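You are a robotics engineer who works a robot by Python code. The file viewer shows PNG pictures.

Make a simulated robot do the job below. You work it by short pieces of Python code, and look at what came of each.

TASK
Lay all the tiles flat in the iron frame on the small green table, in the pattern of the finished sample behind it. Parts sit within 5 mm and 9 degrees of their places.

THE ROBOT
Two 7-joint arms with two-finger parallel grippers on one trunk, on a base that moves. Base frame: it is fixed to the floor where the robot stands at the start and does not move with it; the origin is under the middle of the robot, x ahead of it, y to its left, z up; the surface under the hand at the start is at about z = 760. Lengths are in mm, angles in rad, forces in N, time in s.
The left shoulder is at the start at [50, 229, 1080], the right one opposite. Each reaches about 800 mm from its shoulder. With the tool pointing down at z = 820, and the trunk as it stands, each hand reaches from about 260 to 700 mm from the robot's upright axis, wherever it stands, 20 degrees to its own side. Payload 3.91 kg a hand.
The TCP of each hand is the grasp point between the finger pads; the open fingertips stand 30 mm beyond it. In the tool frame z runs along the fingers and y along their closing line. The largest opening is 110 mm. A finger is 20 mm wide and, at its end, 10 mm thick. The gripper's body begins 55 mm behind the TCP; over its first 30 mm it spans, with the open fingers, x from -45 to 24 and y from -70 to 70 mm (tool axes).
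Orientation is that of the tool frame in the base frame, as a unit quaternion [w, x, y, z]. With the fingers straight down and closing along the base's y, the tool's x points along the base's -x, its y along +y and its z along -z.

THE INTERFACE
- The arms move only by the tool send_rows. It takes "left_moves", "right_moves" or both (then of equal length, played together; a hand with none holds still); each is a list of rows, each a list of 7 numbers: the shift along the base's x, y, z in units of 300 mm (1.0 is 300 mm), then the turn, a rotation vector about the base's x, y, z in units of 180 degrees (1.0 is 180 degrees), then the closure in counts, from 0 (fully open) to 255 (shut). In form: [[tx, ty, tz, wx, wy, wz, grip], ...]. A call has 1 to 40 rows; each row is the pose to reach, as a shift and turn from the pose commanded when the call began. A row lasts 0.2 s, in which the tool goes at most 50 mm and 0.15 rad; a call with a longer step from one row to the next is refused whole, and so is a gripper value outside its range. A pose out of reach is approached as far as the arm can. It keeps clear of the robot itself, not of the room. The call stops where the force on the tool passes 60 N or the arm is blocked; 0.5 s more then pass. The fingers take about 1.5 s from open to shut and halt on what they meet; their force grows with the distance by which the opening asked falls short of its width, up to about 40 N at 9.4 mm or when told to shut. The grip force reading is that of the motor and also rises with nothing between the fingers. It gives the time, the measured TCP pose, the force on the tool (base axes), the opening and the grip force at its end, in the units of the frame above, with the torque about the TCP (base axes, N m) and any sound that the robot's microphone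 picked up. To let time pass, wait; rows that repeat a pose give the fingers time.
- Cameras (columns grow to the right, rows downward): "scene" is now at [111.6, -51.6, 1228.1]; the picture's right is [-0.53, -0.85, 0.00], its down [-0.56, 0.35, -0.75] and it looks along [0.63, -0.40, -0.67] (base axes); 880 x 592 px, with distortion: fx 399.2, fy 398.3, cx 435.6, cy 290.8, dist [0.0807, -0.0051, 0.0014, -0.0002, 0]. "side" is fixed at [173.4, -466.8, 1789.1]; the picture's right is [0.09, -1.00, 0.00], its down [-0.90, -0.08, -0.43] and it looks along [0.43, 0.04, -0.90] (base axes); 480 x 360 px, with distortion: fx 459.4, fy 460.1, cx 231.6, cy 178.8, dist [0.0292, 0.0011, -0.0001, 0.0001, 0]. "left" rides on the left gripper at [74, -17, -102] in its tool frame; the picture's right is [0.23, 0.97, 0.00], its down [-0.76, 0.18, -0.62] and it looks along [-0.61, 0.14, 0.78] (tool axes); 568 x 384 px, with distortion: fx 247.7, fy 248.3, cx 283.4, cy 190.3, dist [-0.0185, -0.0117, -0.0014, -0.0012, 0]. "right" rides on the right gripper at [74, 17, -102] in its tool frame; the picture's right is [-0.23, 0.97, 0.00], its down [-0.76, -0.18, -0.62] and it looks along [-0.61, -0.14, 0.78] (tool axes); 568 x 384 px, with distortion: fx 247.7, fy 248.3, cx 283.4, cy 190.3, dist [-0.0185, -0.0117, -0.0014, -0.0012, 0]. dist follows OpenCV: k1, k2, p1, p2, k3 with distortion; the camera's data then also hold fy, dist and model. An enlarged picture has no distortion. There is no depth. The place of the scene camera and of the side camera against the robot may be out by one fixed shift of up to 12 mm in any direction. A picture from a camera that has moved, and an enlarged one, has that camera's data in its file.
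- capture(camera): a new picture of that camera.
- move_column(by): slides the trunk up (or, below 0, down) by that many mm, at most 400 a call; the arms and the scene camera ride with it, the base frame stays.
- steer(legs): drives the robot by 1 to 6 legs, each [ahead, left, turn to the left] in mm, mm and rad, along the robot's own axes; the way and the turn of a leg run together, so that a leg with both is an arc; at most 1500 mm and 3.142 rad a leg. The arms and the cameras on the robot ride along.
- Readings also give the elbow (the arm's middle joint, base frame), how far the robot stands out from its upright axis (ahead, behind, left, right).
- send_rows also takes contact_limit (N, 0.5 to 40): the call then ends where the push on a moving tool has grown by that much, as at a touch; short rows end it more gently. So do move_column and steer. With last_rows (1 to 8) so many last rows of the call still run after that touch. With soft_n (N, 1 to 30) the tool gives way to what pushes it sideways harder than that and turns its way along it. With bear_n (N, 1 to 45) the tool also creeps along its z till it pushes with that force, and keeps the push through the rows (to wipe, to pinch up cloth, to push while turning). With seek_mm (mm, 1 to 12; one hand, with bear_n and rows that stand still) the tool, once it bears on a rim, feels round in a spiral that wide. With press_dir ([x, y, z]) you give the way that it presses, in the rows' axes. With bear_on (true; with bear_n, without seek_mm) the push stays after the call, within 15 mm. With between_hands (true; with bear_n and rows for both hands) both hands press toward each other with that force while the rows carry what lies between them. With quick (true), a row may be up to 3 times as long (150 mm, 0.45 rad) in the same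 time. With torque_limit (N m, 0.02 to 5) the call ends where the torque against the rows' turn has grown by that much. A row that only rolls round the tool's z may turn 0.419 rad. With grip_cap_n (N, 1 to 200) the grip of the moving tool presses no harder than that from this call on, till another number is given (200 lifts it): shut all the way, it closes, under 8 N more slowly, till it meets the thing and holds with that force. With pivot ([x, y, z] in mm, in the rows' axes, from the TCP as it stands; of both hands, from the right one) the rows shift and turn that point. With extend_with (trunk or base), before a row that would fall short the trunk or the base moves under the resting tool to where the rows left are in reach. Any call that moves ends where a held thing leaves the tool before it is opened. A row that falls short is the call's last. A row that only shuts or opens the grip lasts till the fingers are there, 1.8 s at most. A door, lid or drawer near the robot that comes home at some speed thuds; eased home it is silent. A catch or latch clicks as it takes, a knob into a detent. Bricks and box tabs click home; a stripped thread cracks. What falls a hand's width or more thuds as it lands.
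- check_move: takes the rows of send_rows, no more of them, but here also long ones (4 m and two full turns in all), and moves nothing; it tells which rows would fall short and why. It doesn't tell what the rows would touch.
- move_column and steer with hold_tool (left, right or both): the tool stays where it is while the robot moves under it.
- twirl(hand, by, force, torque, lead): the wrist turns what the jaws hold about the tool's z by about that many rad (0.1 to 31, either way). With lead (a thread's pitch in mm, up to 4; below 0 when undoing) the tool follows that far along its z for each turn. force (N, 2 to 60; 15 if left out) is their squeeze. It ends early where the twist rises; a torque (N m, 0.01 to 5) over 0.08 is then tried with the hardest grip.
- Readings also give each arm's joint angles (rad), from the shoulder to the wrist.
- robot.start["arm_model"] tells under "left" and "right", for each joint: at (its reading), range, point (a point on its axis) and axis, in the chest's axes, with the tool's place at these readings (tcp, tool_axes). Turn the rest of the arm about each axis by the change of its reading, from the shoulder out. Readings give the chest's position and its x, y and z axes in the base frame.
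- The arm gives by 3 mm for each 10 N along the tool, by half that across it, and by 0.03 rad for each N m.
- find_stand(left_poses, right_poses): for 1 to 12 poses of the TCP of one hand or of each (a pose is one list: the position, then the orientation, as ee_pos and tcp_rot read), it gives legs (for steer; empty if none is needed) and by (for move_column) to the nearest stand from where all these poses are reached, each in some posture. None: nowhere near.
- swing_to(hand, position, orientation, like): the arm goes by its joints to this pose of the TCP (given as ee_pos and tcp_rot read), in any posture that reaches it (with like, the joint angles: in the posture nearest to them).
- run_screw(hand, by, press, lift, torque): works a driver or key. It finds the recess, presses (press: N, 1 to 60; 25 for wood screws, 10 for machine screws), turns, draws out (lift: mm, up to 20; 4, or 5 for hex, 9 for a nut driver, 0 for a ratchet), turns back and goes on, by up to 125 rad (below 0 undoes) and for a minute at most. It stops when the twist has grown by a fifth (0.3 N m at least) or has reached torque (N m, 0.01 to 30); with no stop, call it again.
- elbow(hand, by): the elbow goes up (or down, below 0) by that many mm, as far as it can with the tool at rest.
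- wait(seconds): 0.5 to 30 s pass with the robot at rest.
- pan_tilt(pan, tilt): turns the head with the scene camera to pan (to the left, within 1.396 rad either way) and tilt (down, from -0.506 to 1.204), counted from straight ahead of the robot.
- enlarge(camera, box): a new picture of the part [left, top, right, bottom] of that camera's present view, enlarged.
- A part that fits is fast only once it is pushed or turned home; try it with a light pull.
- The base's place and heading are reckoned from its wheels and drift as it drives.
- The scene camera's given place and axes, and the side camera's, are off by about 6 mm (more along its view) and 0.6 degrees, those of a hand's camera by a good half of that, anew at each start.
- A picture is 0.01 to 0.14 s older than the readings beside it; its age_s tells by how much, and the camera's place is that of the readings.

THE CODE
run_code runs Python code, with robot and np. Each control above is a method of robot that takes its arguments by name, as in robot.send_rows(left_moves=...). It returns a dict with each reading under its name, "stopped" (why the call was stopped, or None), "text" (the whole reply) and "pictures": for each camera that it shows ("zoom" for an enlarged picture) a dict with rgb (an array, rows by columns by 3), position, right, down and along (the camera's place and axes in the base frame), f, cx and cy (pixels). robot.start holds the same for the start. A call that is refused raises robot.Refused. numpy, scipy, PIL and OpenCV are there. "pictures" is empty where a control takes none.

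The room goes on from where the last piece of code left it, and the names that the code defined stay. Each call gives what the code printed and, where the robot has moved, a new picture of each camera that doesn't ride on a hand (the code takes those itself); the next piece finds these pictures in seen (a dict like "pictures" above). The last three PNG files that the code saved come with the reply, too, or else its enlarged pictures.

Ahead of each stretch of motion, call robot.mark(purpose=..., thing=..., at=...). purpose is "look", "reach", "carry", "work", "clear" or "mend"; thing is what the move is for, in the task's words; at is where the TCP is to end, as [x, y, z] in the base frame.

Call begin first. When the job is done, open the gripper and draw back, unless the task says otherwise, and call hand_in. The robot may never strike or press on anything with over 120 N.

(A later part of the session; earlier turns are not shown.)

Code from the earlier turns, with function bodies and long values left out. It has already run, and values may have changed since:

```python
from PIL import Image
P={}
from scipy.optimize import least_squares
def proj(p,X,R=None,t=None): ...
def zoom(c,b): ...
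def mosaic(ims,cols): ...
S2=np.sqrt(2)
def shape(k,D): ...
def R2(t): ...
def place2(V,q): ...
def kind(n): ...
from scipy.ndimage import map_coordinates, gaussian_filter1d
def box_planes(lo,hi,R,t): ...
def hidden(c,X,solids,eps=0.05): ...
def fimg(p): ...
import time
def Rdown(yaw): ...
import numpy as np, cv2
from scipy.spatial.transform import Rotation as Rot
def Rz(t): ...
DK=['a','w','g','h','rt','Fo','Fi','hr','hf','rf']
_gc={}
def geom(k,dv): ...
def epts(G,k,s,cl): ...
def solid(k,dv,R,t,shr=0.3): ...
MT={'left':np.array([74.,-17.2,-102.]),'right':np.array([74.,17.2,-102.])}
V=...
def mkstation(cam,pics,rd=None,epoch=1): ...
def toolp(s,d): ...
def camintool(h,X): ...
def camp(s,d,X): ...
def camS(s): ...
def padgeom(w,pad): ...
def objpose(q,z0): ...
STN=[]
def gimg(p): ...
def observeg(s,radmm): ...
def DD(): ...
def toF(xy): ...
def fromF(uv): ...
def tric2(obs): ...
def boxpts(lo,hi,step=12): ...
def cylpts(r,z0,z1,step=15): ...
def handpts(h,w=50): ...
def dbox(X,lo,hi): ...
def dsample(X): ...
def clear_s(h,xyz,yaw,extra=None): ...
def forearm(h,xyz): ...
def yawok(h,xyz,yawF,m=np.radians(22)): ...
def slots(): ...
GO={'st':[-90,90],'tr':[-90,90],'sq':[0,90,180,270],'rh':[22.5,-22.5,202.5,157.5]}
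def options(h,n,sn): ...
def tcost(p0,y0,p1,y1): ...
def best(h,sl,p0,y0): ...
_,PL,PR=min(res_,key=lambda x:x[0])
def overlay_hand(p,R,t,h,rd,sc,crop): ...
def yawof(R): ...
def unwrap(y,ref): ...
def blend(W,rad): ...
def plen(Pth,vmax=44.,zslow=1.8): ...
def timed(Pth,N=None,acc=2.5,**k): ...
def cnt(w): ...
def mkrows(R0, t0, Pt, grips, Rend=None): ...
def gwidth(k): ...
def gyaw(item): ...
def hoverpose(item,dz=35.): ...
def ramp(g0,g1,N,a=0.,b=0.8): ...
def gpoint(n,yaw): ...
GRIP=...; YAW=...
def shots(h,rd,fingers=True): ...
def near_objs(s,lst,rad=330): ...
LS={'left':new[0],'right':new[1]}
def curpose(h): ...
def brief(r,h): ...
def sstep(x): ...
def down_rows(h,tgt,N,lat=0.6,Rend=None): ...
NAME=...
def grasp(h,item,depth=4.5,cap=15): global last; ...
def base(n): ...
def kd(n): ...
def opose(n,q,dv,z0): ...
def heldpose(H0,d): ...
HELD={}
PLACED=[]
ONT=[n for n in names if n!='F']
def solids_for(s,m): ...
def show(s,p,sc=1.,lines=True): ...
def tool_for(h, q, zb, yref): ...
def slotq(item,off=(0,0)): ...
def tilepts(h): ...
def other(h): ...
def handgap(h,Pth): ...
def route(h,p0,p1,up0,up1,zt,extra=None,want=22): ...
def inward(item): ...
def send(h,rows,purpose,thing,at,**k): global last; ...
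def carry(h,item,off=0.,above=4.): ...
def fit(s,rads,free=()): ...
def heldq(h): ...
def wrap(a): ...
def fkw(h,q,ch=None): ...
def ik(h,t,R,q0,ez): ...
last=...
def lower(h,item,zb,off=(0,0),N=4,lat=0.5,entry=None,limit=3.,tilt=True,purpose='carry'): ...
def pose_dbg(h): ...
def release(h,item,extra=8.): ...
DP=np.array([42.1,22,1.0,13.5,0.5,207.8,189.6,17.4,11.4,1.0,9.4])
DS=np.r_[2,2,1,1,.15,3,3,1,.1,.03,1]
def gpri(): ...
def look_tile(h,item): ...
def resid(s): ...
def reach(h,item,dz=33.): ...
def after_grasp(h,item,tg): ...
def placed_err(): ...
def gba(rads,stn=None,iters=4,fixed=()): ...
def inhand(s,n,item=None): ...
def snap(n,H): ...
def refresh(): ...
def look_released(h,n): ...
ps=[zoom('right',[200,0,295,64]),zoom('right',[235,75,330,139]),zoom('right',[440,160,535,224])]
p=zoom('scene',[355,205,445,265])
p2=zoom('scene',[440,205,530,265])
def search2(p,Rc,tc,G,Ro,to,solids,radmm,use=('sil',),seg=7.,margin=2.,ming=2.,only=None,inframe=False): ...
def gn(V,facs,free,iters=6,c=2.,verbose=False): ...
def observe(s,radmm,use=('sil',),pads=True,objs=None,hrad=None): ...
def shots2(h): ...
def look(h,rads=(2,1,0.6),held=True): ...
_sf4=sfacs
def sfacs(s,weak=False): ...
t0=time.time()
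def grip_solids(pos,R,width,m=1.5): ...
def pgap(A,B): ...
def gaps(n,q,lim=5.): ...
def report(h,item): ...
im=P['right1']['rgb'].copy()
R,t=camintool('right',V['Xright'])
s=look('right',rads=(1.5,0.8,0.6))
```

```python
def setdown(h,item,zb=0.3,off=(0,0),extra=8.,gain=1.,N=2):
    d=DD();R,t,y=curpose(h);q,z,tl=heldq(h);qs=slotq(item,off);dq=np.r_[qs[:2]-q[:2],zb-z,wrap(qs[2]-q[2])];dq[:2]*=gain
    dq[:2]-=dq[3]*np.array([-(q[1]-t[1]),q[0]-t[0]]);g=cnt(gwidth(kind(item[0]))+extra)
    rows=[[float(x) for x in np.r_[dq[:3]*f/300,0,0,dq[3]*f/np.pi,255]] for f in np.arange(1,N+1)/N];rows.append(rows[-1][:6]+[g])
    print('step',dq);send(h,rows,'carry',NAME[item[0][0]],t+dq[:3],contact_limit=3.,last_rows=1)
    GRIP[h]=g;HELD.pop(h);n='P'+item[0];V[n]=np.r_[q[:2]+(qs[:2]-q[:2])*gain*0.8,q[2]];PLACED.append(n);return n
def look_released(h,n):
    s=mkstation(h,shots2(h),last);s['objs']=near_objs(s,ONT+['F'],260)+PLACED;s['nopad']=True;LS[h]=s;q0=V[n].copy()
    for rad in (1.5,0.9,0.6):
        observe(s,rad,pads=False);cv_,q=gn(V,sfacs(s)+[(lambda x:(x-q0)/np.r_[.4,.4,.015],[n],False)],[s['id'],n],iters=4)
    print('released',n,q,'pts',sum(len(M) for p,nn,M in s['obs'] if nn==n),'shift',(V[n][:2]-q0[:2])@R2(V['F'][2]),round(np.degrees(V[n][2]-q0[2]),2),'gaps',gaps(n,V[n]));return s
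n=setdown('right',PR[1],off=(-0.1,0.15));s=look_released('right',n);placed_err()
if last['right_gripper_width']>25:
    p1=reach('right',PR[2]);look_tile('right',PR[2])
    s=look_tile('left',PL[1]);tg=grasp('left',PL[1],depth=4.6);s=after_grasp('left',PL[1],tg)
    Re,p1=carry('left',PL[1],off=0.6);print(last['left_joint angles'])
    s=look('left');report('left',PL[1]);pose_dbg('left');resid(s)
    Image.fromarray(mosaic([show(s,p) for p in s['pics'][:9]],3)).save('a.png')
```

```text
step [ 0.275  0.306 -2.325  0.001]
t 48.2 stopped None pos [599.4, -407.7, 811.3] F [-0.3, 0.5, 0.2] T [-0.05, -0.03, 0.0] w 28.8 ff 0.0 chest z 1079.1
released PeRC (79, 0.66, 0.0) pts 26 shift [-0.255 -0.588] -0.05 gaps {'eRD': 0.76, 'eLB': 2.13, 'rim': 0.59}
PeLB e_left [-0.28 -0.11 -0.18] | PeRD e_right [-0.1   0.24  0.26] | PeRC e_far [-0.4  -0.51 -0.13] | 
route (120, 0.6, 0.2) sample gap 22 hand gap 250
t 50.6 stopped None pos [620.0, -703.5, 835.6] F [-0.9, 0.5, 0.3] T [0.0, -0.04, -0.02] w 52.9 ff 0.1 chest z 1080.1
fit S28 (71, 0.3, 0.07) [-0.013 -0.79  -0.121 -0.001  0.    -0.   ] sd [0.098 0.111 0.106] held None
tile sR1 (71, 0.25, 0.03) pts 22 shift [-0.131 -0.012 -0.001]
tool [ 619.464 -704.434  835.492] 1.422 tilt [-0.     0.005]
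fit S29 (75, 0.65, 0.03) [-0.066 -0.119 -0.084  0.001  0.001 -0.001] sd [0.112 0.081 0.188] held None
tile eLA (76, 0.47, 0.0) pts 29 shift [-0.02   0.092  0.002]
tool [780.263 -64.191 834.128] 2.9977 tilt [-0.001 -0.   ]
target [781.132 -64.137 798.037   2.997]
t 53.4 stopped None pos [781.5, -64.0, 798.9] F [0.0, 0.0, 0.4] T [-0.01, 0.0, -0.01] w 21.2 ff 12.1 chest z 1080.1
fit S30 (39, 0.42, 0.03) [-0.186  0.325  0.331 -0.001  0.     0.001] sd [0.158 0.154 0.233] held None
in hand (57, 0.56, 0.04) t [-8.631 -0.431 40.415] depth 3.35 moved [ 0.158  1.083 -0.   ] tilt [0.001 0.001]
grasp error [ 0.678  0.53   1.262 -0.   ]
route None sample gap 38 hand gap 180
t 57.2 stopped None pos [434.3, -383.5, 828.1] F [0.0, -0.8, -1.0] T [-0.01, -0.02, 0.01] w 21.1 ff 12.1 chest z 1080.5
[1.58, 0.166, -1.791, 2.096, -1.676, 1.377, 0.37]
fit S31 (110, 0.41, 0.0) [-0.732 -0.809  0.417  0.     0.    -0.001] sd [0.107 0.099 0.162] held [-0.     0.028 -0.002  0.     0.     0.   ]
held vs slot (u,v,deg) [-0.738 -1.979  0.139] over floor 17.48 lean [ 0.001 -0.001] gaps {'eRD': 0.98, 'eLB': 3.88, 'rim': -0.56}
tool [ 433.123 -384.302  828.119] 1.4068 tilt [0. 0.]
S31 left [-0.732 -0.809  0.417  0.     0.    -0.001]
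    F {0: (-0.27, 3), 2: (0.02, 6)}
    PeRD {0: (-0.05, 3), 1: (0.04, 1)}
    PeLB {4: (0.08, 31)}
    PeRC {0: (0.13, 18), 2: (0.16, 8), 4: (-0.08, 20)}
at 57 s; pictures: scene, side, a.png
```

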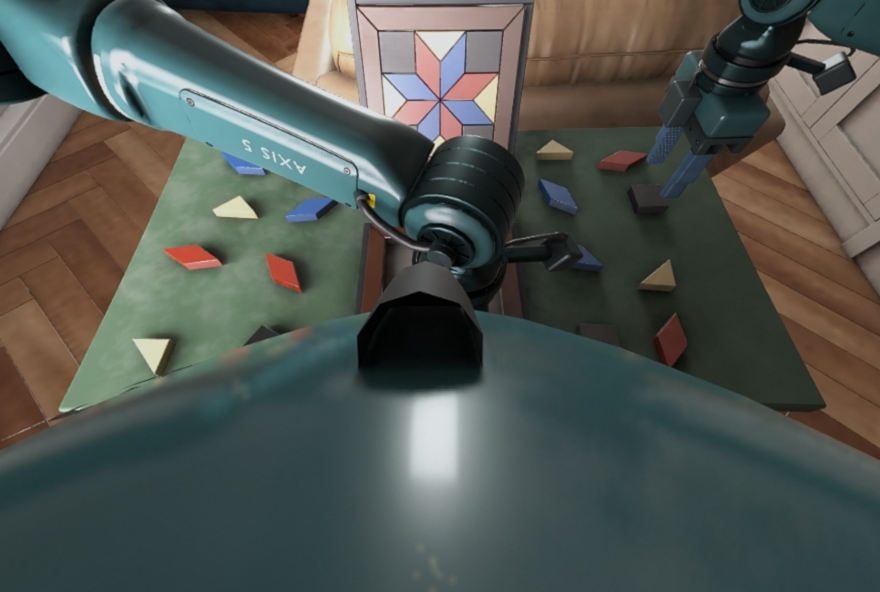

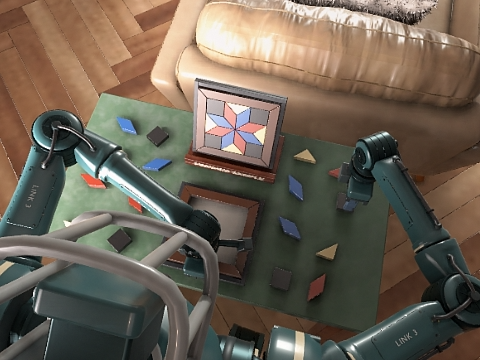

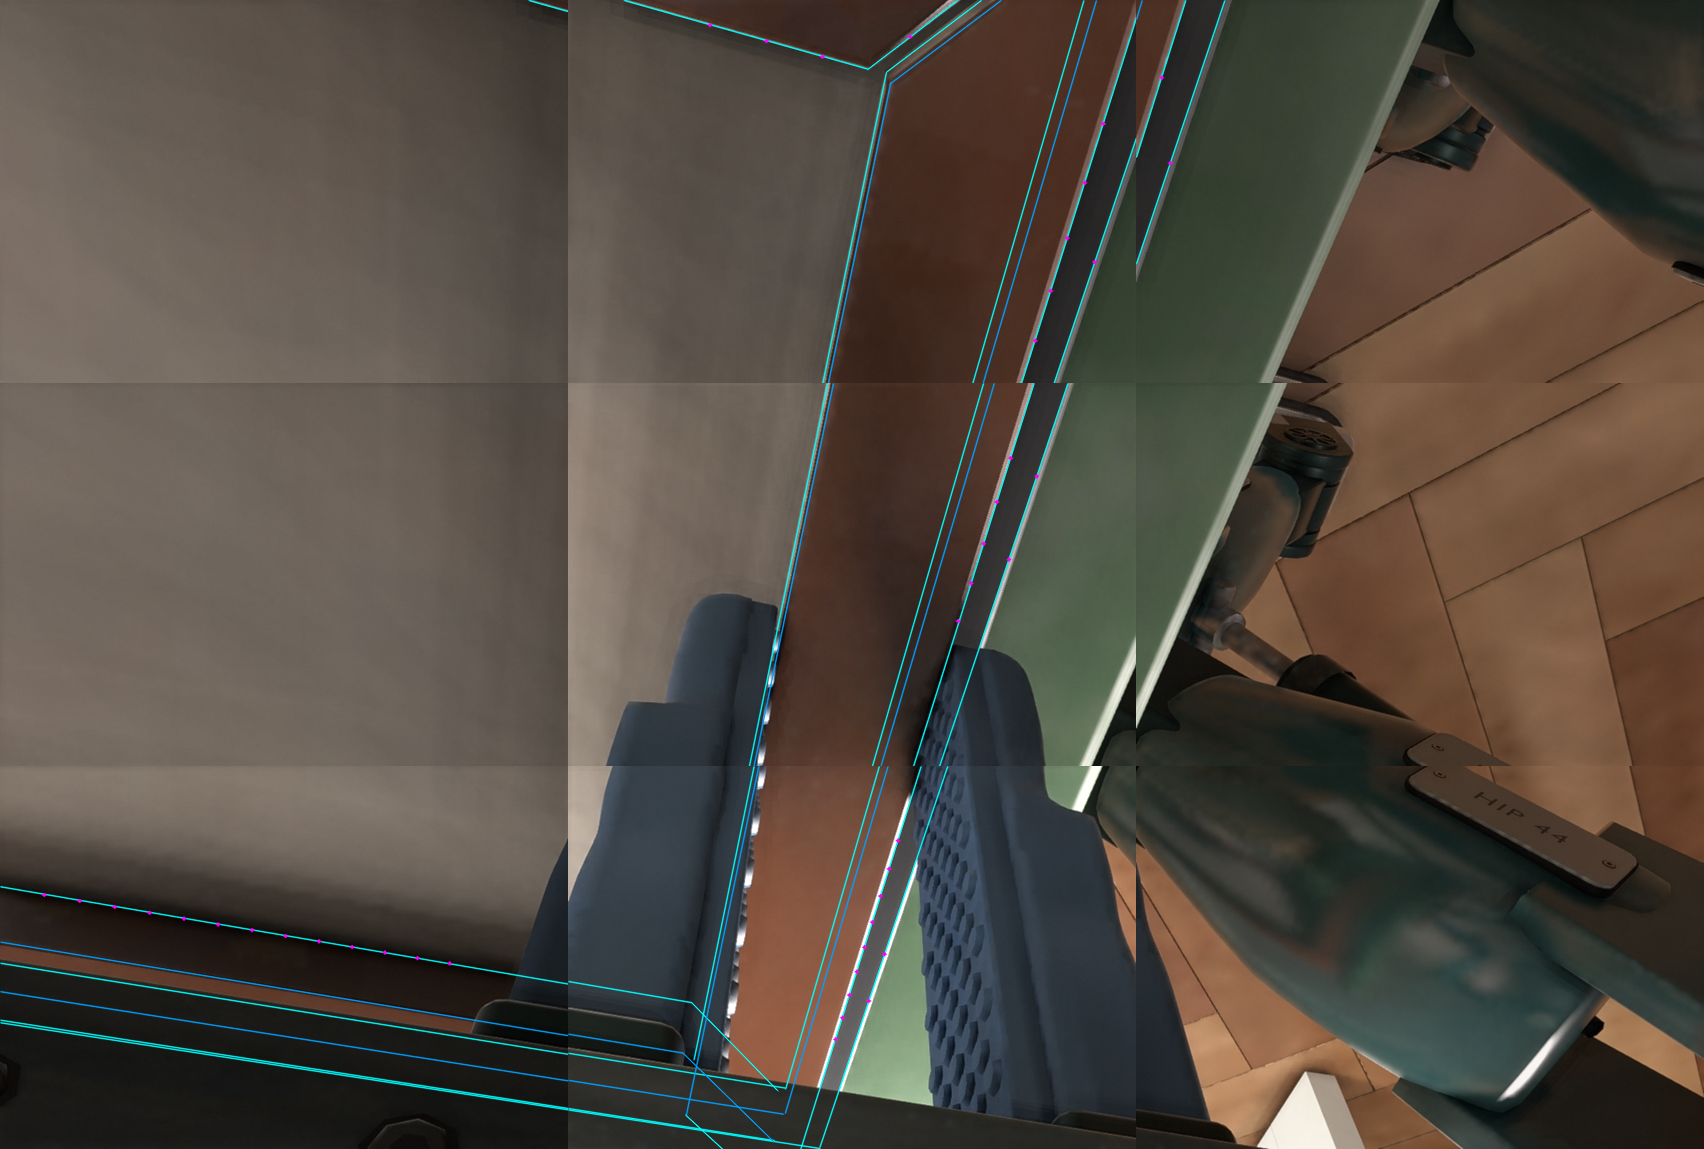

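```python
for s_ in STN[26:28]: print(s_['id'],toolp(s_,V[s_['id']])[1],s_['tn'])
def lower(h,item,zb,off=(0,0),N=4,clear=None,entry=None,limit=3.,tilt=True,purpose='carry',dyaw0=0.):
    # the sideways correction is done before the tile's underside passes the height 'clear'
    d=DD();R,t,y=curpose(h);q,z,tl=heldq(h);qs=slotq(item,off);qs[2]+=dyaw0
    dyaw=wrap(qs[2]-q[2]);Rh,th_=heldpose(LS[h]['held'][1],V[LS[h]['id']+'h'])
    Re=Rz(qs[2])@HELD[h][1][0].T if tilt else Rz(dyaw)@R
    Ro=Re@Rh;Re=Rz(wrap(qs[2]-np.arctan2(Ro[1,0],Ro[0,0])))@Re
    tgt=np.r_[np.r_[qs[:2],V['z0'][0]+d['hf']+zb]-Re@th_,unwrap(yawof(Re),y)];p0=np.r_[t,y]
    clear=d['h']+1.5 if clear is None else clear
    if zb<clear-2: zs=np.r_[min(z,clear+0.3*(z-clear)),np.linspace(min(z,clear),zb,N)[1:]];fl=np.ones(N)
    else: u=np.arange(1,N+1)/N;zs=z+(zb-z)*(0.5*u+0.5*sstep(u));fl=sstep(u/0.67)
    Pt=p0+(tgt-p0)*fl[:,None];Pt[:,2]=tgt[2]+zs-zb
    if entry is not None: Pt[:,:2]+=np.outer(np.clip((zs-zb)/(clear-2-zb),0,1),R2(V['F'][2])@np.array(entry))
    rows=mkrows(R,t,Pt,255.,Re);kw={} if limit is None else dict(contact_limit=limit)
    print('step',tgt-p0);send(h,rows,purpose,NAME[item[0][0]],tgt,**kw);YAW[h]=tgt[3];return tgt
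print(gaps('eLA',slotq(PL[1],(0.8,0.1))))
tg=lower('left',PL[1],2.0,off=(0.8,0.1))
s=look('left',rads=(1.5,0.8,0.6));report('left',PL[1]);pose_dbg('left');resid(s)
Image.fromarray(mosaic([show(s,s['pics'][1]),s['pics'][1]['rgb']],2)).save('a.png')
```

```text
S26 [ 598.758 -409.039  811.29 ] [ 598.441 -408.434  811.3  ]
S27 [ 598.783 -408.357  809.794] [ 598.853 -407.548  810.78 ]
{'eRD': 1.46, 'eLB': 1.22, 'rim': 1.2}
step [  1.798   1.855 -15.473  -0.002]
t 58.6 stopped None pos [436.9, -380.3, 812.7] F [-0.2, -0.2, -1.0] T [0.0, 0.02, -0.01] w 21.1 ff 12.0 chest z 1080.5
fit S32 (59, 0.3, 0.0) [-0.609  0.1    0.234  0.     0.    -0.   ] sd [0.147 0.493 0.182] held [ 0.     0.05  -0.003  0.     0.     0.   ]
held vs slot (u,v,deg) [2.229 2.252 0.14 ] over floor 1.73 lean [-0.008 -0.   ] gaps {'eRD': 1.86, 'eLB': -1.21, 'rim': -0.42}
tool [ 436.424 -380.525  812.368] 1.4065 tilt [-0.002 -0.008]
S32 left [-0.609  0.1    0.234  0.     0.    -0.   ]
    F {0: (-0.22, 1), 2: (0.02, 4)}
    PeRC {0: (0.06, 13), 2: (0.27, 1), 4: (-0.04, 20)}
at 59 s; pictures: scene, side, a.png
```

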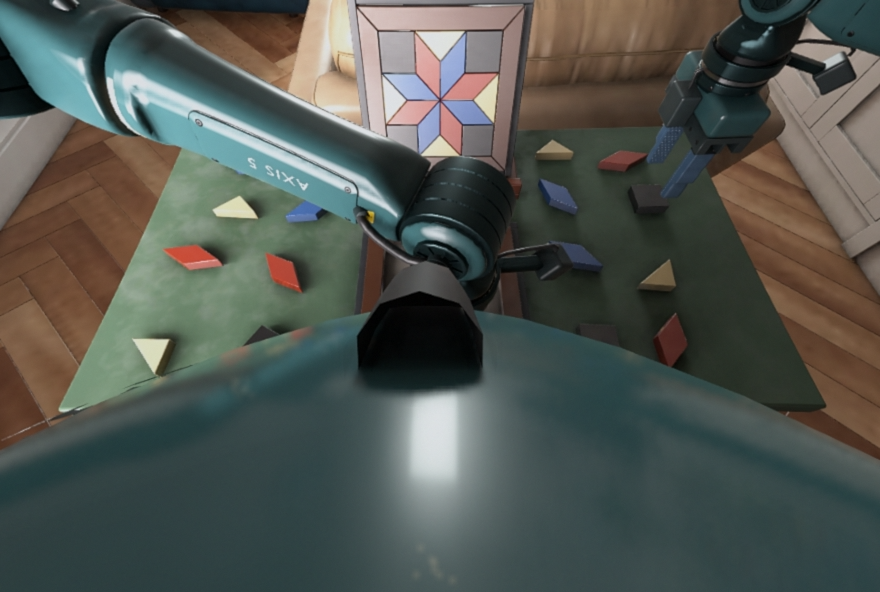

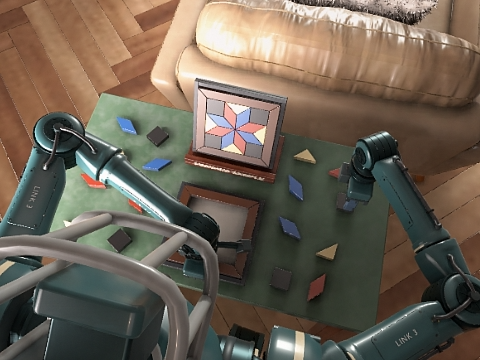

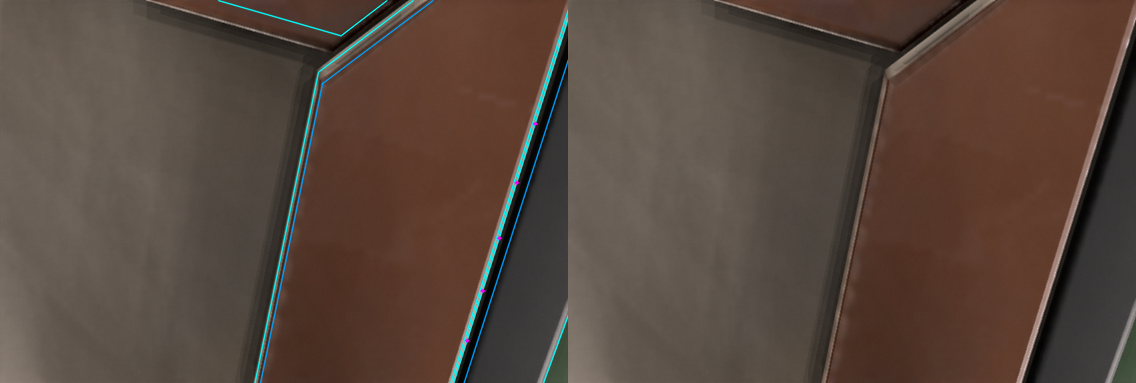

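```python
def profiles(s,radmm=4.):
    Rc,tc=camS(s);dv=V['dims'];sol=solids_for(s,2.)+solid('F',dv,*opose('F',V['F'],dv,V['z0']),shr=0.45)
    ps={n:solid(kd(n),dv,*opose(n,V[n],dv,V['z0'])) for n in s['objs'] if n[0]=='P'};J=[];Gs=[];so=np.arange(-radmm-1,radmm+1.01,0.1)
    for n in s['objs']:
        G=geom(kd(n),dv);Ro,to=opose(n,V[n],dv,V['z0']);cl=Ro.T@(tc-to);sl=sol+[x for k in ps if k!=n for x in ps[k]]
        for k in range(len(G)):
            if n=='F' and 4<=k<8: continue
            L=np.linalg.norm(G[k,3:6]-G[k,0:3]);m=max(1,int(round((L-4)/7)));bs=np.linspace(2/L,1-2/L,m+1);ss=np.linspace(bs[:-1],bs[1:],3).T
            X,sil,it=epts(G,np.full(m*3,k),ss.ravel(),cl);X=X@Ro.T+to;dep=((X-tc)@Rc)[:,2];ok=(sil|(it&(n[0]=='P')))&(dep>30)
            if not ok.any(): continue
            ok&=~hidden(tc,X,sl);ok=ok.reshape(m,3).all(1)
            if not ok.any(): continue
            wt=(1. if G[k,8]>0 else 0.6)*np.where(sil.reshape(m,3)[:,1],1,0.6)*(2./max(2,m))**0.4;X=X.reshape(m,3,3);dep=dep.reshape(m,3);done=~ok
            for p in s['pics']:
                im=fimg(p);H,W=im.shape[:2];uv=proj(p,X,Rc,tc);ins=((uv>8)&(uv<[W-9,H-9])).all((1,2))&~done
                for j in np.nonzero(ins)[0]:
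                    u=uv[j];tv=u[2]-u[0];l=np.linalg.norm(tv)
                    if l<4: continue
                    done[j]=True;nv=np.array([-tv[1],tv[0]])/l;ppm=p['f']/dep[j,1];uu=np.linspace(u[0],u[2],max(5,int(l/2)));Gd=(uu[:,None]+(so*ppm)[None,:,None]*nv).astype(np.float32)
                    pr=cv2.remap(im,Gd[...,0],Gd[...,1],cv2.INTER_LINEAR,borderMode=cv2.BORDER_REPLICATE).mean(0);g=np.linalg.norm(gaussian_filter1d(pr,1.8,axis=0,order=1,mode='nearest'),axis=1)
                    g=g/(g+1.5);Gs.append((g-g.mean())*wt[j]);J.append([(proj(p,X[j,1],Rc,tc+e)-u[1])@nv/ppm for e in np.eye(3)])
    return np.array(J),np.array(Gs),so
def coarse(s,sd=1.2):
    J,Gs,so=profiles(s);g=np.arange(-3.5,3.51,0.2);D3=np.stack(np.meshgrid(g,g,np.arange(-1.5,1.6,0.3),indexing='ij'),-1).reshape(-1,3)
    ix=np.clip(np.round((D3@J.T-so[0])/0.1).astype(int),0,len(so)-1);sc=Gs[np.arange(len(J))[None],ix].sum(1)-0.25*((D3/[sd,sd,0.7])**2).sum(1)
    b=np.argmax(sc);far=np.linalg.norm(D3[:,:2]-D3[b,:2],axis=1)>0.9;b2=np.argmax(np.where(far,sc,-1e9))
    V[s['id']][:3]+=D3[b];print('coarse',D3[b],round(sc[b],1),'next',D3[b2],round(sc[b2],1),len(J))
def look(h,rads=(0.9,0.6),held=True):
    s=mkstation(h,shots2(h),last);s['objs']=near_objs(s,ONT+['F'],260)+PLACED;s['nopad']=True
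    if held and h in HELD: s['held']=HELD[h];V[s['id']+'h']=np.zeros(6)
    LS[h]=s;coarse(s);fit(s,rads);return s
def sfacs(s,weak=False):
    fs=_sf4(s,weak)
    if s.get('held'): fs.append((lambda d:d[[0,1,5]]/np.r_[.3,.1,.003],[s['id']+'h'],False))
    if s['cam'] in MT and s['epoch']>0 and not weak:
        i=[k for k,f in enumerate(fs) if f[1]==[s['id']] and not f[2]][0];fs[i]=(lambda d:d/np.r_[.8,.8,.6,.0012,.0012,.0012],[s['id']],False)
    return fs
V[s['id']]=np.zeros(6);coarse(s);fit(s,(0.9,0.6));report('left',PL[1]);pose_dbg('left');resid(s)
Image.fromarray(mosaic([show(s,s['pics'][1]),s['pics'][1]['rgb']],2)).save('a.png')
```

```text
coarse [-0.9 -0.7  0.3] 5.4 next [-0.7  0.3  0.3] 5.2 35
fit S32 (60, 0.43, 0.0) [-0.887 -1.371  0.267  0.001 -0.    -0.001] sd [0.127 0.114 0.184] held [ 0.     0.05  -0.003  0.     0.     0.   ]
held vs slot (u,v,deg) [2.219 0.768 0.129] over floor 1.76 lean [-0.008 -0.   ] gaps {'eRD': 0.83, 'eLB': -0.16, 'rim': 1.07}
tool [ 436.146 -381.995  812.4  ] 1.4063 tilt [-0.002 -0.009]
S32 left [-0.887 -1.371  0.267  0.001 -0.    -0.001]
    F {2: (0.0, 4)}
    PeRD {0: (-0.03, 2)}
    PeRC {0: (0.2, 12), 2: (0.13, 2), 4: (0.06, 20)}
at 59 s; pictures: a.png
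```

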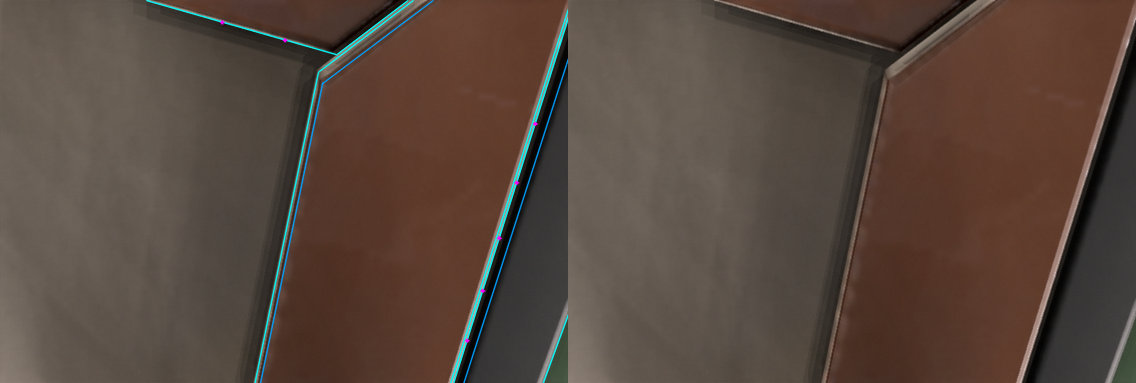

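```python
tg=lower('left',PL[1],0.5,off=(0.1,0.),N=2,tilt=False,clear=0)
s=look('left');e,z=report('left',PL[1]);pose_dbg('left');resid(s)
Image.fromarray(mosaic([show(s,s['pics'][1]),s['pics'][1]['rgb']],2)).save('a.png')
```

```text
step [-2.236 -0.402 -1.261 -0.002]
t 59.3 stopped None pos [434.7, -382.1, 811.0] F [-0.4, -0.5, -0.9] T [-0.04, -0.03, -0.02] w 21.1 ff 11.8 chest z 1080.5
coarse [-0.7 -0.5  0. ] 4.7 next [-0.9 -1.5  0. ] 4.3 30
fit S33 (55, 0.26, 0.0) [-0.892 -0.86   0.104 -0.     0.     0.   ] sd [0.114 0.112 0.188] held [-0.     0.039 -0.002  0.     0.     0.   ]
held vs slot (u,v,deg) [ 0.166 -0.753 -0.155] over floor 0.97 lean [-0.002  0.001] gaps {'eRD': 1.42, 'eLB': 2.15, 'rim': 0.32}
tool [ 434.062 -383.142  811.622] 1.4015 tilt [-0.002 -0.003]
S33 left [-0.892 -0.86   0.104 -0.     0.     0.   ]
    F {2: (0.01, 4)}
    PeRD {0: (-0.02, 3)}
    PeRC {0: (0.05, 10), 4: (-0.06, 18)}
at 59 s; pictures: scene, side, a.png
```

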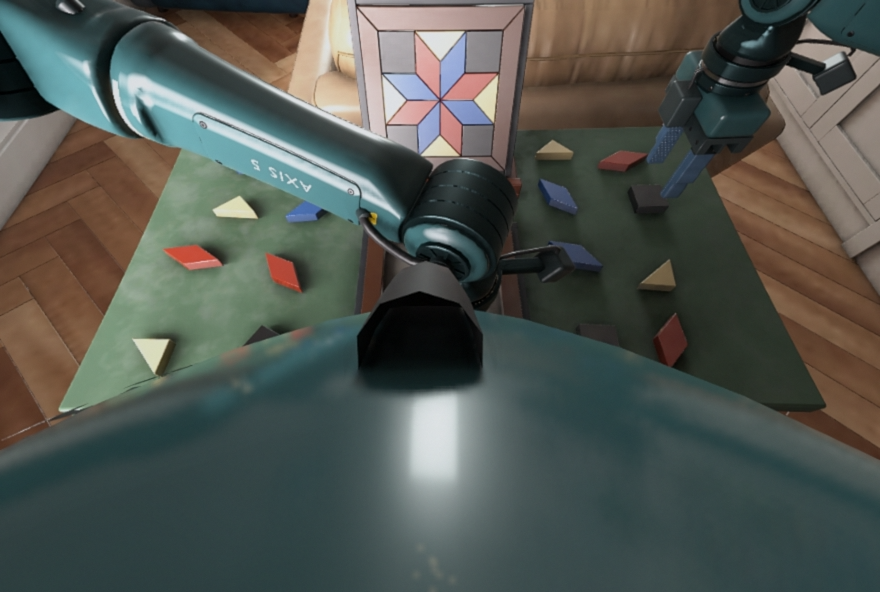

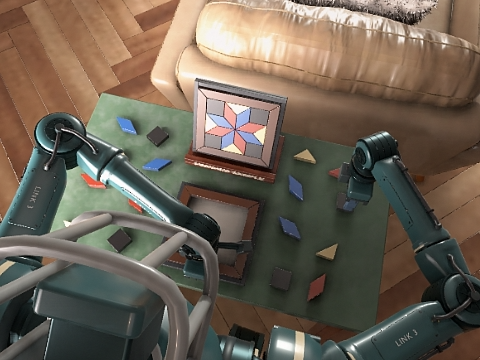

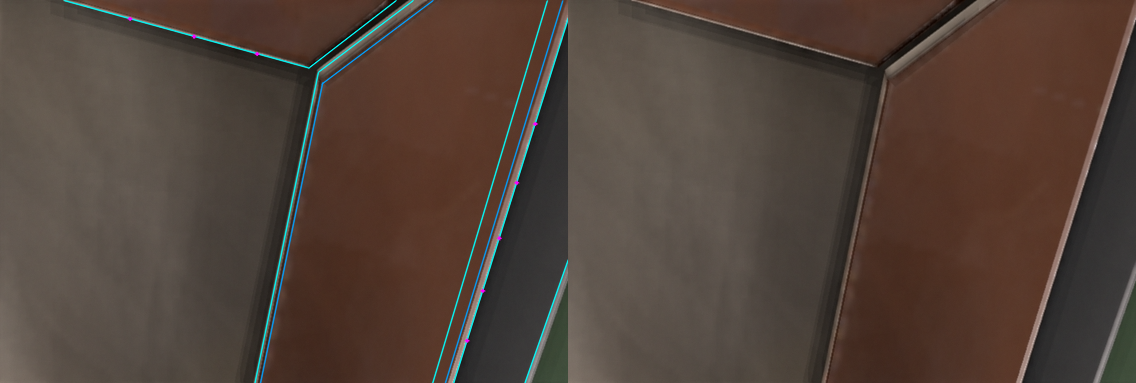

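```python
CMD={h:np.zeros(3) for h in MT};ELOG=[]
_send=send
def send(h,rows,purpose,thing,at,**k):
    _send(h,rows,purpose,thing,at,**k);CMD[h]=CMD[h]+np.array(rows[-1][:3])*300
    if last['stopped']: ELOG.append((h,'stop'))
def elog(h,tag):
    R,t,y=curpose(h);ELOG.append((h,tag,t-CMD[h],Rot.from_matrix(R@Rdown(y).T).as_rotvec()[:2]))
def look_released(h,n):
    s=mkstation(h,shots2(h),last);s['objs']=near_objs(s,ONT+['F'],260)+PLACED;s['nopad']=True;pr=LS[h];LS[h]=s;q0=V[n].copy()
    R,t=toolp(pr,V[pr['id']]);V[s['id']]=np.r_[t-s['tn'],Rot.from_matrix(R@s['Rn'].T).as_rotvec()]
    for rad in (1.2,0.8,0.6):
        observe(s,rad,pads=False);cv_,q=gn(V,sfacs(s)+[(lambda x:(x-q0)/np.r_[.5,.5,.02],[n],False)],[s['id'],n],iters=4)
    print('released',n,q,'pts',sum(len(M) for p,nn,M in s['obs'] if nn==n),'shift',(V[n][:2]-q0[:2])@R2(V['F'][2]),round(np.degrees(V[n][2]-q0[2]),2),'gaps',gaps(n,V[n]),'hand moved',toolp(s,V[s['id']])[1]-t);return s
def look_tile(h,item):
    n=item[0];s=mkstation(h,shots(h,last),last);s['objs']=near_objs(s,ONT+['F'],260)+near_objs(s,PLACED,260);LS[h]=s;q0=V[n].copy()
    coarse(s);fit(s,(1,));observe(s,0.7,pads=False)
    cv_,q=gn(V,sfacs(s)+[(lambda x:(x-q0)/np.r_[.3,.3,.01],[n],False)],[s['id'],n],iters=4)
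    print('tile',n,q,'pts',sum(len(M) for p,nn,M in s['obs'] if nn==n),'shift',V[n]-q0);return s
def after_grasp(h,item,tg):
    n=item[0];s=mkstation(h,shots(h,last),last);s['objs']=[o for o in near_objs(s,ONT+['F'],260)+near_objs(s,PLACED,260) if o!=n];LS[h]=s;s['nopad']=True
    fit(s,(2,1));inhand(s,n);R,t,y=curpose(h);print('grasp error',np.r_[t,y]-tg)
    if abs(last[h+'_gripper_width']-gwidth(kind(n)))>1.5: raise RuntimeError('width %s vs %s'%(last[h+'_gripper_width'],gwidth(kind(n))))
    if HELD[h][1][1][2]-30>DD()['h']-2.5: raise RuntimeError('shallow')
    return s
n,q0=release('left',PL[1]);look_released('left',n);placed_err()
p1=reach('left',PL[2]);look_tile('left',PL[2]);elog('left','hover')
look_tile('right',PR[2]);elog('right','hover');tg=grasp('right',PR[2],depth=4.7);CMD['right']+=tg[:3]-curpose('right')[1];s=after_grasp('right',PR[2],tg);elog('right','grasp')
cv_=gba((0.7,));SL=slots();placed_err()
Re,p1=carry('right',PR[2],off=2.5,above=4.5)
s=look('right');elog('right','carry');report('right',PR[2]);pose_dbg('right');resid(s)
Image.fromarray(mosaic([show(s,p) for p in s['pics'][:9]],3)).save('a.png')
```

```text
t 59.9 stopped None pos [434.7, -382.2, 811.0] F [-0.1, 0.6, 0.1] T [0.03, -0.04, 0.02] w 28.9 ff 0.0 chest z 1080.5
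released PeLA (55, 0.18, 0.0) pts 19 shift [ 0.063 -0.   ] 0.02 gaps {'eRD': 1.36, 'eLB': 2.12, 'rim': 0.41} hand moved [ 0.085 -0.138 -0.075]
PeLB e_left [-0.28 -0.11 -0.18] | PeLA e_near [ 0.23 -0.75 -0.14] | PeRD e_right [-0.1   0.24  0.26] | PeRC e_far [-0.4  -0.51 -0.13] | 
route None sample gap 186 hand gap 180
t 62.2 stopped None pos [477.8, -174.6, 835.6] F [1.0, 0.0, -0.2] T [-0.01, -0.01, 0.0] w 52.9 ff 0.0 chest z 1080.7
coarse [-0.1 -0.5 -0.3] 18.4 next [-1.1 -0.9  0.6] 15.9 60
fit S35 (57, 0.53, 0.02) [-0.232 -0.446 -0.109  0.     0.     0.   ] sd [0.085 0.115 0.156] held None
tile sL2 (57, 0.53, 0.02) pts 22 shift [ 0.028  0.096 -0.002]
coarse [ 0.1 -0.5  0. ] 18.9 next [ 0.5 -1.5  0.6] 14.9 74
fit S36 (73, 0.46, 0.03) [ 0.216 -0.515 -0.015 -0.001 -0.     0.001] sd [0.095 0.112 0.107] held None
tile sR1 (72, 0.35, 0.01) pts 22 shift [-0.052 -0.075 -0.   ]
target [ 618.689 -703.555  797.937    1.42 ]
t 65.0 stopped None pos [619.5, -702.0, 798.4] F [0.1, -0.2, -0.3] T [0.0, -0.02, -0.02] w 40.5 ff 11.8 chest z 1080.7
fit S37 (28, 0.3, 0.0) [-0.347 -1.05  -0.24  -0.     0.     0.   ] sd [0.146 0.16  0.101] held None
in hand (51, 0.41, 0.0) t [-0.099 -0.031 39.157] depth 4.6 moved [-0.029  0.051  0.004] tilt [0.002 0.001]
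grasp error [-0.163  0.02   0.097  0.002]
(4937, 0.47, 0.01) {'a': 42.06, 'w': 21.96, 'g': 0.87, 'h': 13.79, 'rt': 0.72, 'Fo': 208.02, 'Fi': 188.94, 'hr': 17.63, 'hf': 11.34, 'rf': 1.0, 'hb': 9.95} [759.221] [0.646 9.827]
Xleft [-3.379  2.311  3.272 -0.006 -0.006 -0.002]
Xright [ 4.92  -1.474  0.43   0.003  0.006  0.006]
F [ 518.058 -387.664   -0.167]
PeLB e_left [ 0.14 -0.13 -0.11] | PeLA e_near [ 0.24 -0.97 -0.13] | PeRD e_right [-0.04  0.38  0.27] | PeRC e_far [-0.51 -1.11 -0.04] | 
route None sample gap 81 hand gap 91
t 68.4 stopped None pos [458.9, -427.6, 828.7] F [0.6, -0.1, -0.8] T [0.02, 0.0, 0.0] w 40.5 ff 11.6 chest z 1078.3
coarse [ 1.1 -0.5 -0.3] 29.3 next [ 1.7  0.3 -0.9] 28.3 180
fit S38 (257, 0.65, 0.03) [ 1.049 -0.372 -0.339 -0.    -0.     0.001] sd [0.088 0.076 0.133] held [-0.067  0.027 -0.001  0.     0.    -0.001]
held vs slot (u,v,deg) [1.28  2.62  0.135] over floor 19.11 lean [-0.001 -0.002] gaps {'eRD': 2.8, 'eLA': 1.42}
tool [ 459.725 -427.908  828.559] 1.4051 tilt [-0.    -0.003]
S38 right [ 1.049 -0.372 -0.339 -0.    -0.     0.001]
    bR2 {3: (-0.16, 2), 4: (-0.0, 3)}
    F {0: (-0.01, 16), 2: (-0.0, 6), 11: (0.07, 16)}
    PeRD {0: (0.07, 27), 1: (-0.03, 3), 2: (0.33, 32), 3: (0.12, 4), 6: (0.14, 25)}
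    PeRC {0: (0.24, 26), 1: (-0.6, 4), 2: (0.03, 30), 4: (0.04, 27)}
    PeLA {2: (-0.01, 10), 3: (-0.07, 3)}
at 68 s; pictures: scene, side, a.png
```

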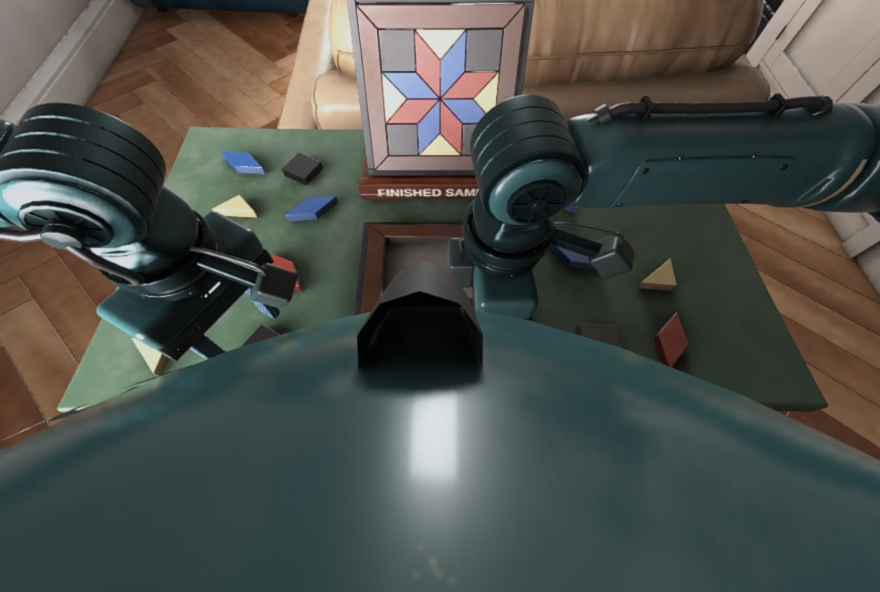

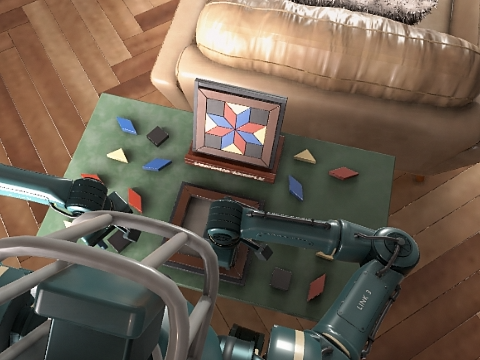

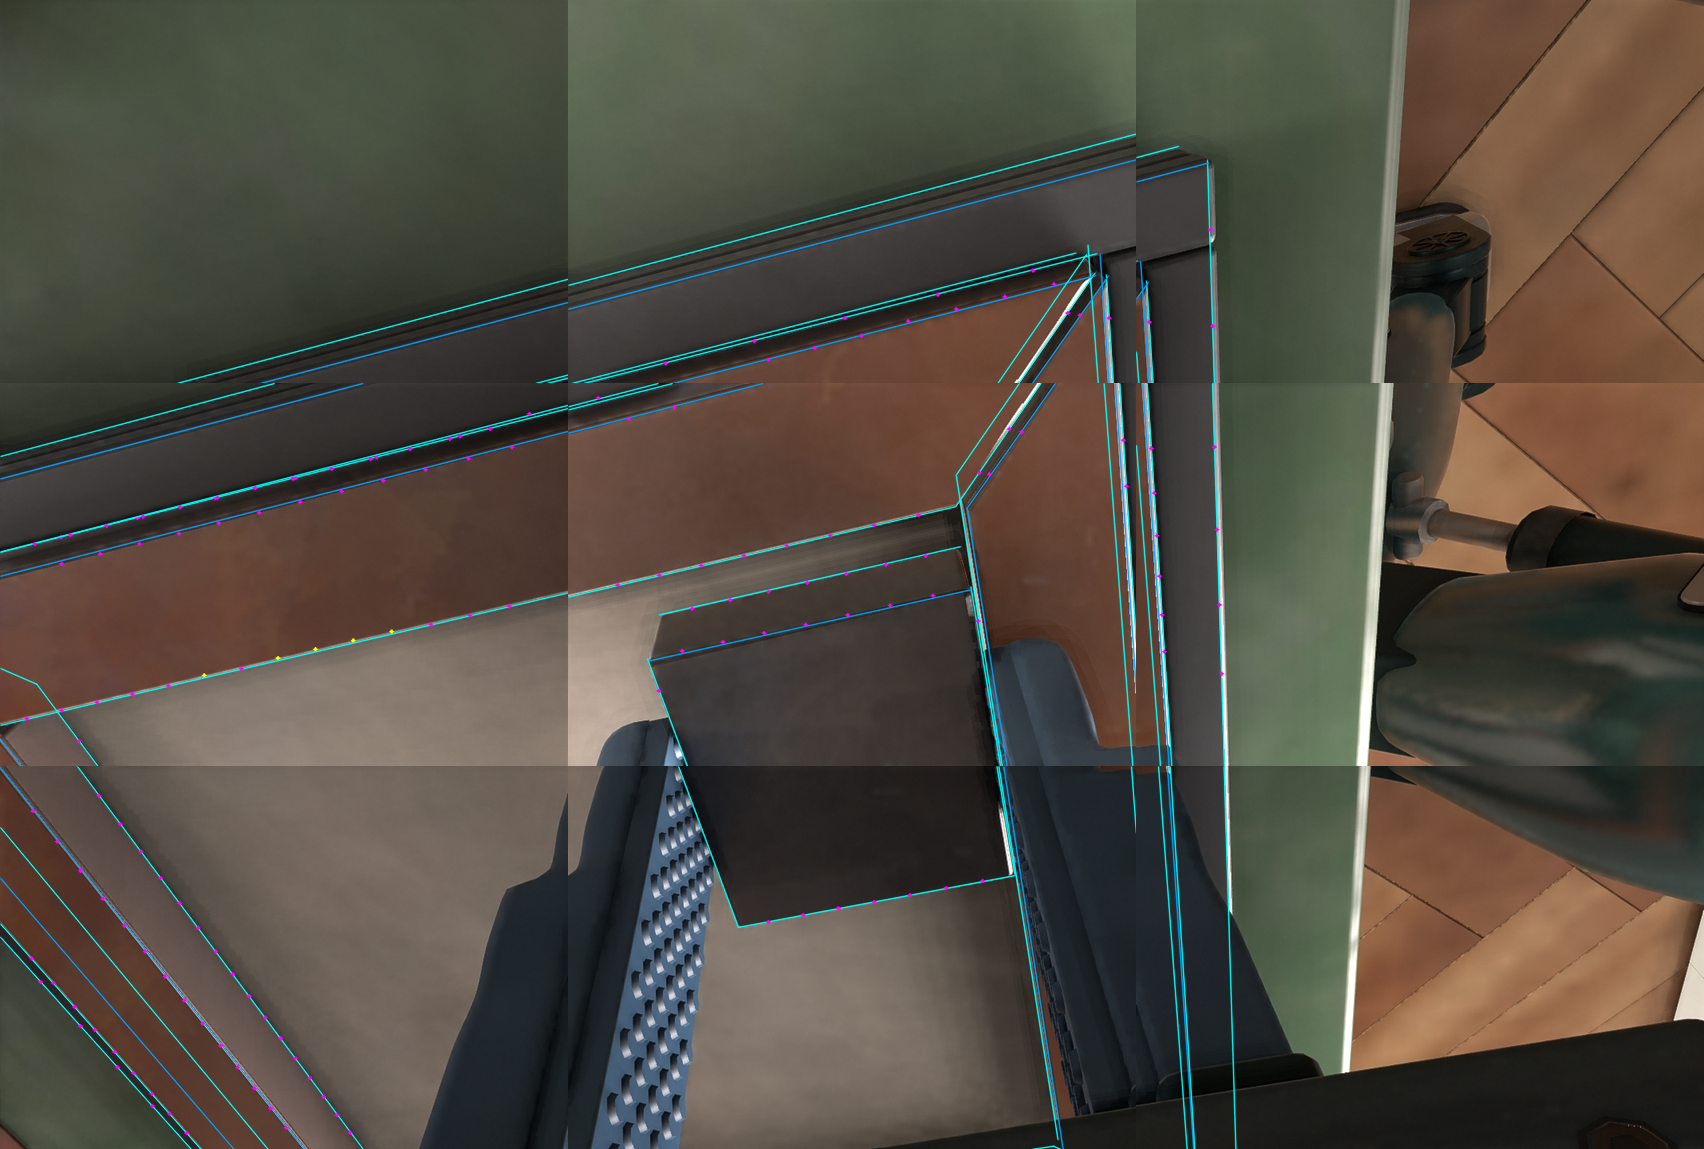

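```python
_shape=shape
def shape(k,D):
    d=dict(D);d['g']=D['g']+{'sq':D.get('gs',0),'rh':D.get('gr',0),'tr':D.get('gt',0),'st':0}[k];return _shape(k,d)
DK+=['gs','gr','gt'];V['dims']=np.r_[V['dims'],0,0,0];DP=np.r_[DP,0,0,0];DS=np.r_[DS,.5,.5,.5];_gc.clear()
def gwidth(k):
    d=DD();U=shape(k,d);return {'st':d['w']-d['g'],'sq':np.ptp(U[:,0]),'rh':d['a']/S2-d['g']-d['gr'],'tr':np.ptp(U[:,0])}[k]
cv_=gba((0.7,0.6));SL=slots();print({k:round(gwidth(k),2) for k in GO});placed_err();report('right',PR[2]);resid(s)
```

```text
(5165, 0.43, 0.01) {'a': 42.12, 'w': 21.98, 'g': 0.91, 'h': 13.85, 'rt': 0.81, 'Fo': 208.05, 'Fi': 188.9, 'hr': 17.68, 'hf': 11.34, 'rf': 1.0, 'hb': 10.02, 'gs': 0.14, 'gr': -0.1, 'gt': -0.06} [759.228] [0.651 9.825]
(5174, 0.43, 0.01) {'a': 42.13, 'w': 21.98, 'g': 0.91, 'h': 13.85, 'rt': 0.81, 'Fo': 208.05, 'Fi': 188.9, 'hr': 17.68, 'hf': 11.34, 'rf': 1.0, 'hb': 10.02, 'gs': 0.15, 'gr': -0.1, 'gt': -0.07} [759.233] [0.651 9.826]
Xleft [-3.356  2.319  3.25  -0.006 -0.006 -0.002]
Xright [ 4.954 -1.488  0.421  0.003  0.006  0.007]
F [ 518.031 -387.611   -0.168]
{'st': np.float64(21.07), 'tr': np.float64(28.77), 'sq': np.float64(41.06), 'rh': np.float64(28.98)}
PeLB e_left [ 0.49 -0.17 -0.1 ] | PeLA e_near [ 0.19 -1.05 -0.14] | PeRD e_right [-0.13  0.32  0.29] | PeRC e_far [-0.45 -1.47 -0.05] | 
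held vs slot (u,v,deg) [1.234 2.563 0.192] over floor 19.23 lean [-0.002 -0.001] gaps {'eRD': 2.96, 'eLA': 1.53}
S38 right [ 1.    -0.313 -0.263 -0.    -0.     0.   ]
    bR2 {3: (-0.09, 2), 4: (0.04, 3)}
    F {0: (0.0, 15), 2: (-0.02, 6), 11: (0.03, 16)}
    PeRD {0: (0.05, 27), 1: (0.01, 3), 2: (0.32, 32), 3: (0.09, 4), 6: (0.14, 23)}
    PeRC {0: (0.19, 26), 1: (-0.4, 4), 2: (0.02, 30), 4: (-0.02, 27)}
    PeLA {2: (0.0, 10), 3: (0.0, 3)}
at 68 s; pictures: none, as the robot has not moved
```

```python
def vgaps(A,B):
    # gaps of A's two nearest corners to the edge of B that faces A
    e=np.roll(B,-1,0)-B;n=np.c_[e[:,1],-e[:,0]];n/=np.linalg.norm(n,axis=1)[:,None];Dm=A@n.T-(n*B).sum(1);k=np.argmax(Dm.min(0));return np.sort(Dm[:,k])[:2]
def aim_outer(item,g0=0.3):
    sn=item[1];s0=slots()[sn];d=DD();k=kind(item[0]);U=shape(k,d);W=lambda s:place2(U,np.r_[fromF(s),s[2]+V['F'][2]])
    nb=[place2(shape('st',d),V[m]) for m in PLACED if kd(m)=='st'];nb=[B for B in nb if pgap(W(s0),B)<4]
    r=least_squares(lambda s:np.r_[np.concatenate([vgaps(W(s),B)-g0 for B in nb]),(s-s0)*[.02,.02,1.]],s0);SL[sn]=r.x;return r.x-s0
def zdrop(h,cl=1.2): return DD()['h']+cl-(HELD[h][1][1][2]-30)
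print(aim_outer(PR[2]),gaps('sR1',slotq(PR[2])),zdrop('right'))
tg=lower('right',PR[2],zdrop('right'),N=4,entry=inward(PR[2])*1.6)
s=look('right');elog('right','in');e,z=report('right',PR[2]);pose_dbg('right')
Image.fromarray(mosaic([show(s,s['pics'][4]),s['pics'][4]['rgb']],2)).save('a.png')
for x in ELOG: print(x)
```

```text
[-0.125 -0.136  0.001] {'eRD': 0.22, 'eLA': 0.22} 6.210852475614411
step [ -1.736  -2.384 -13.016  -0.002]
t 69.7 stopped None pos [459.2, -430.8, 815.4] F [0.8, 0.2, -0.1] T [-0.02, 0.04, -0.04] w 40.5 ff 12.3 chest z 1078.3
coarse [-0.1  0.3  0. ] 25.8 next [ 0.7  0.9 -0.6] 23.2 161
fit S39 (219, 0.87, 0.05) [-0.264  0.288  0.174 -0.001 -0.     0.002] sd [0.091 0.073 0.132] held [-0.233  0.022  0.     0.     0.    -0.001]
held vs slot (u,v,deg) [0.131 0.156 0.079] over floor 5.89 lean [-0.003 -0.003] gaps {'eRD': 0.41, 'eLA': 0.32}
tool [ 457.96  -430.343  815.303] 1.4049 tilt [ 0.001 -0.005]
('left', 'hover', array([ 432.862, -381.898,  811.473]), array([ 0.002, -0.005]))
('right', 'hover', array([ 619.431, -703.852,  835.561]), array([-0.001,  0.005]))
('right', 'grasp', array([ 619.268, -703.832,  835.658]), array([-0.002, -0.002]))
('right', 'carry', array([ 618.858, -702.579,  836.545]), array([-0.   , -0.003]))
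('right', 'in', array([ 618.829, -702.631,  836.306]), array([ 0.001, -0.005]))
at 70 s; pictures: scene, side, a.png
```

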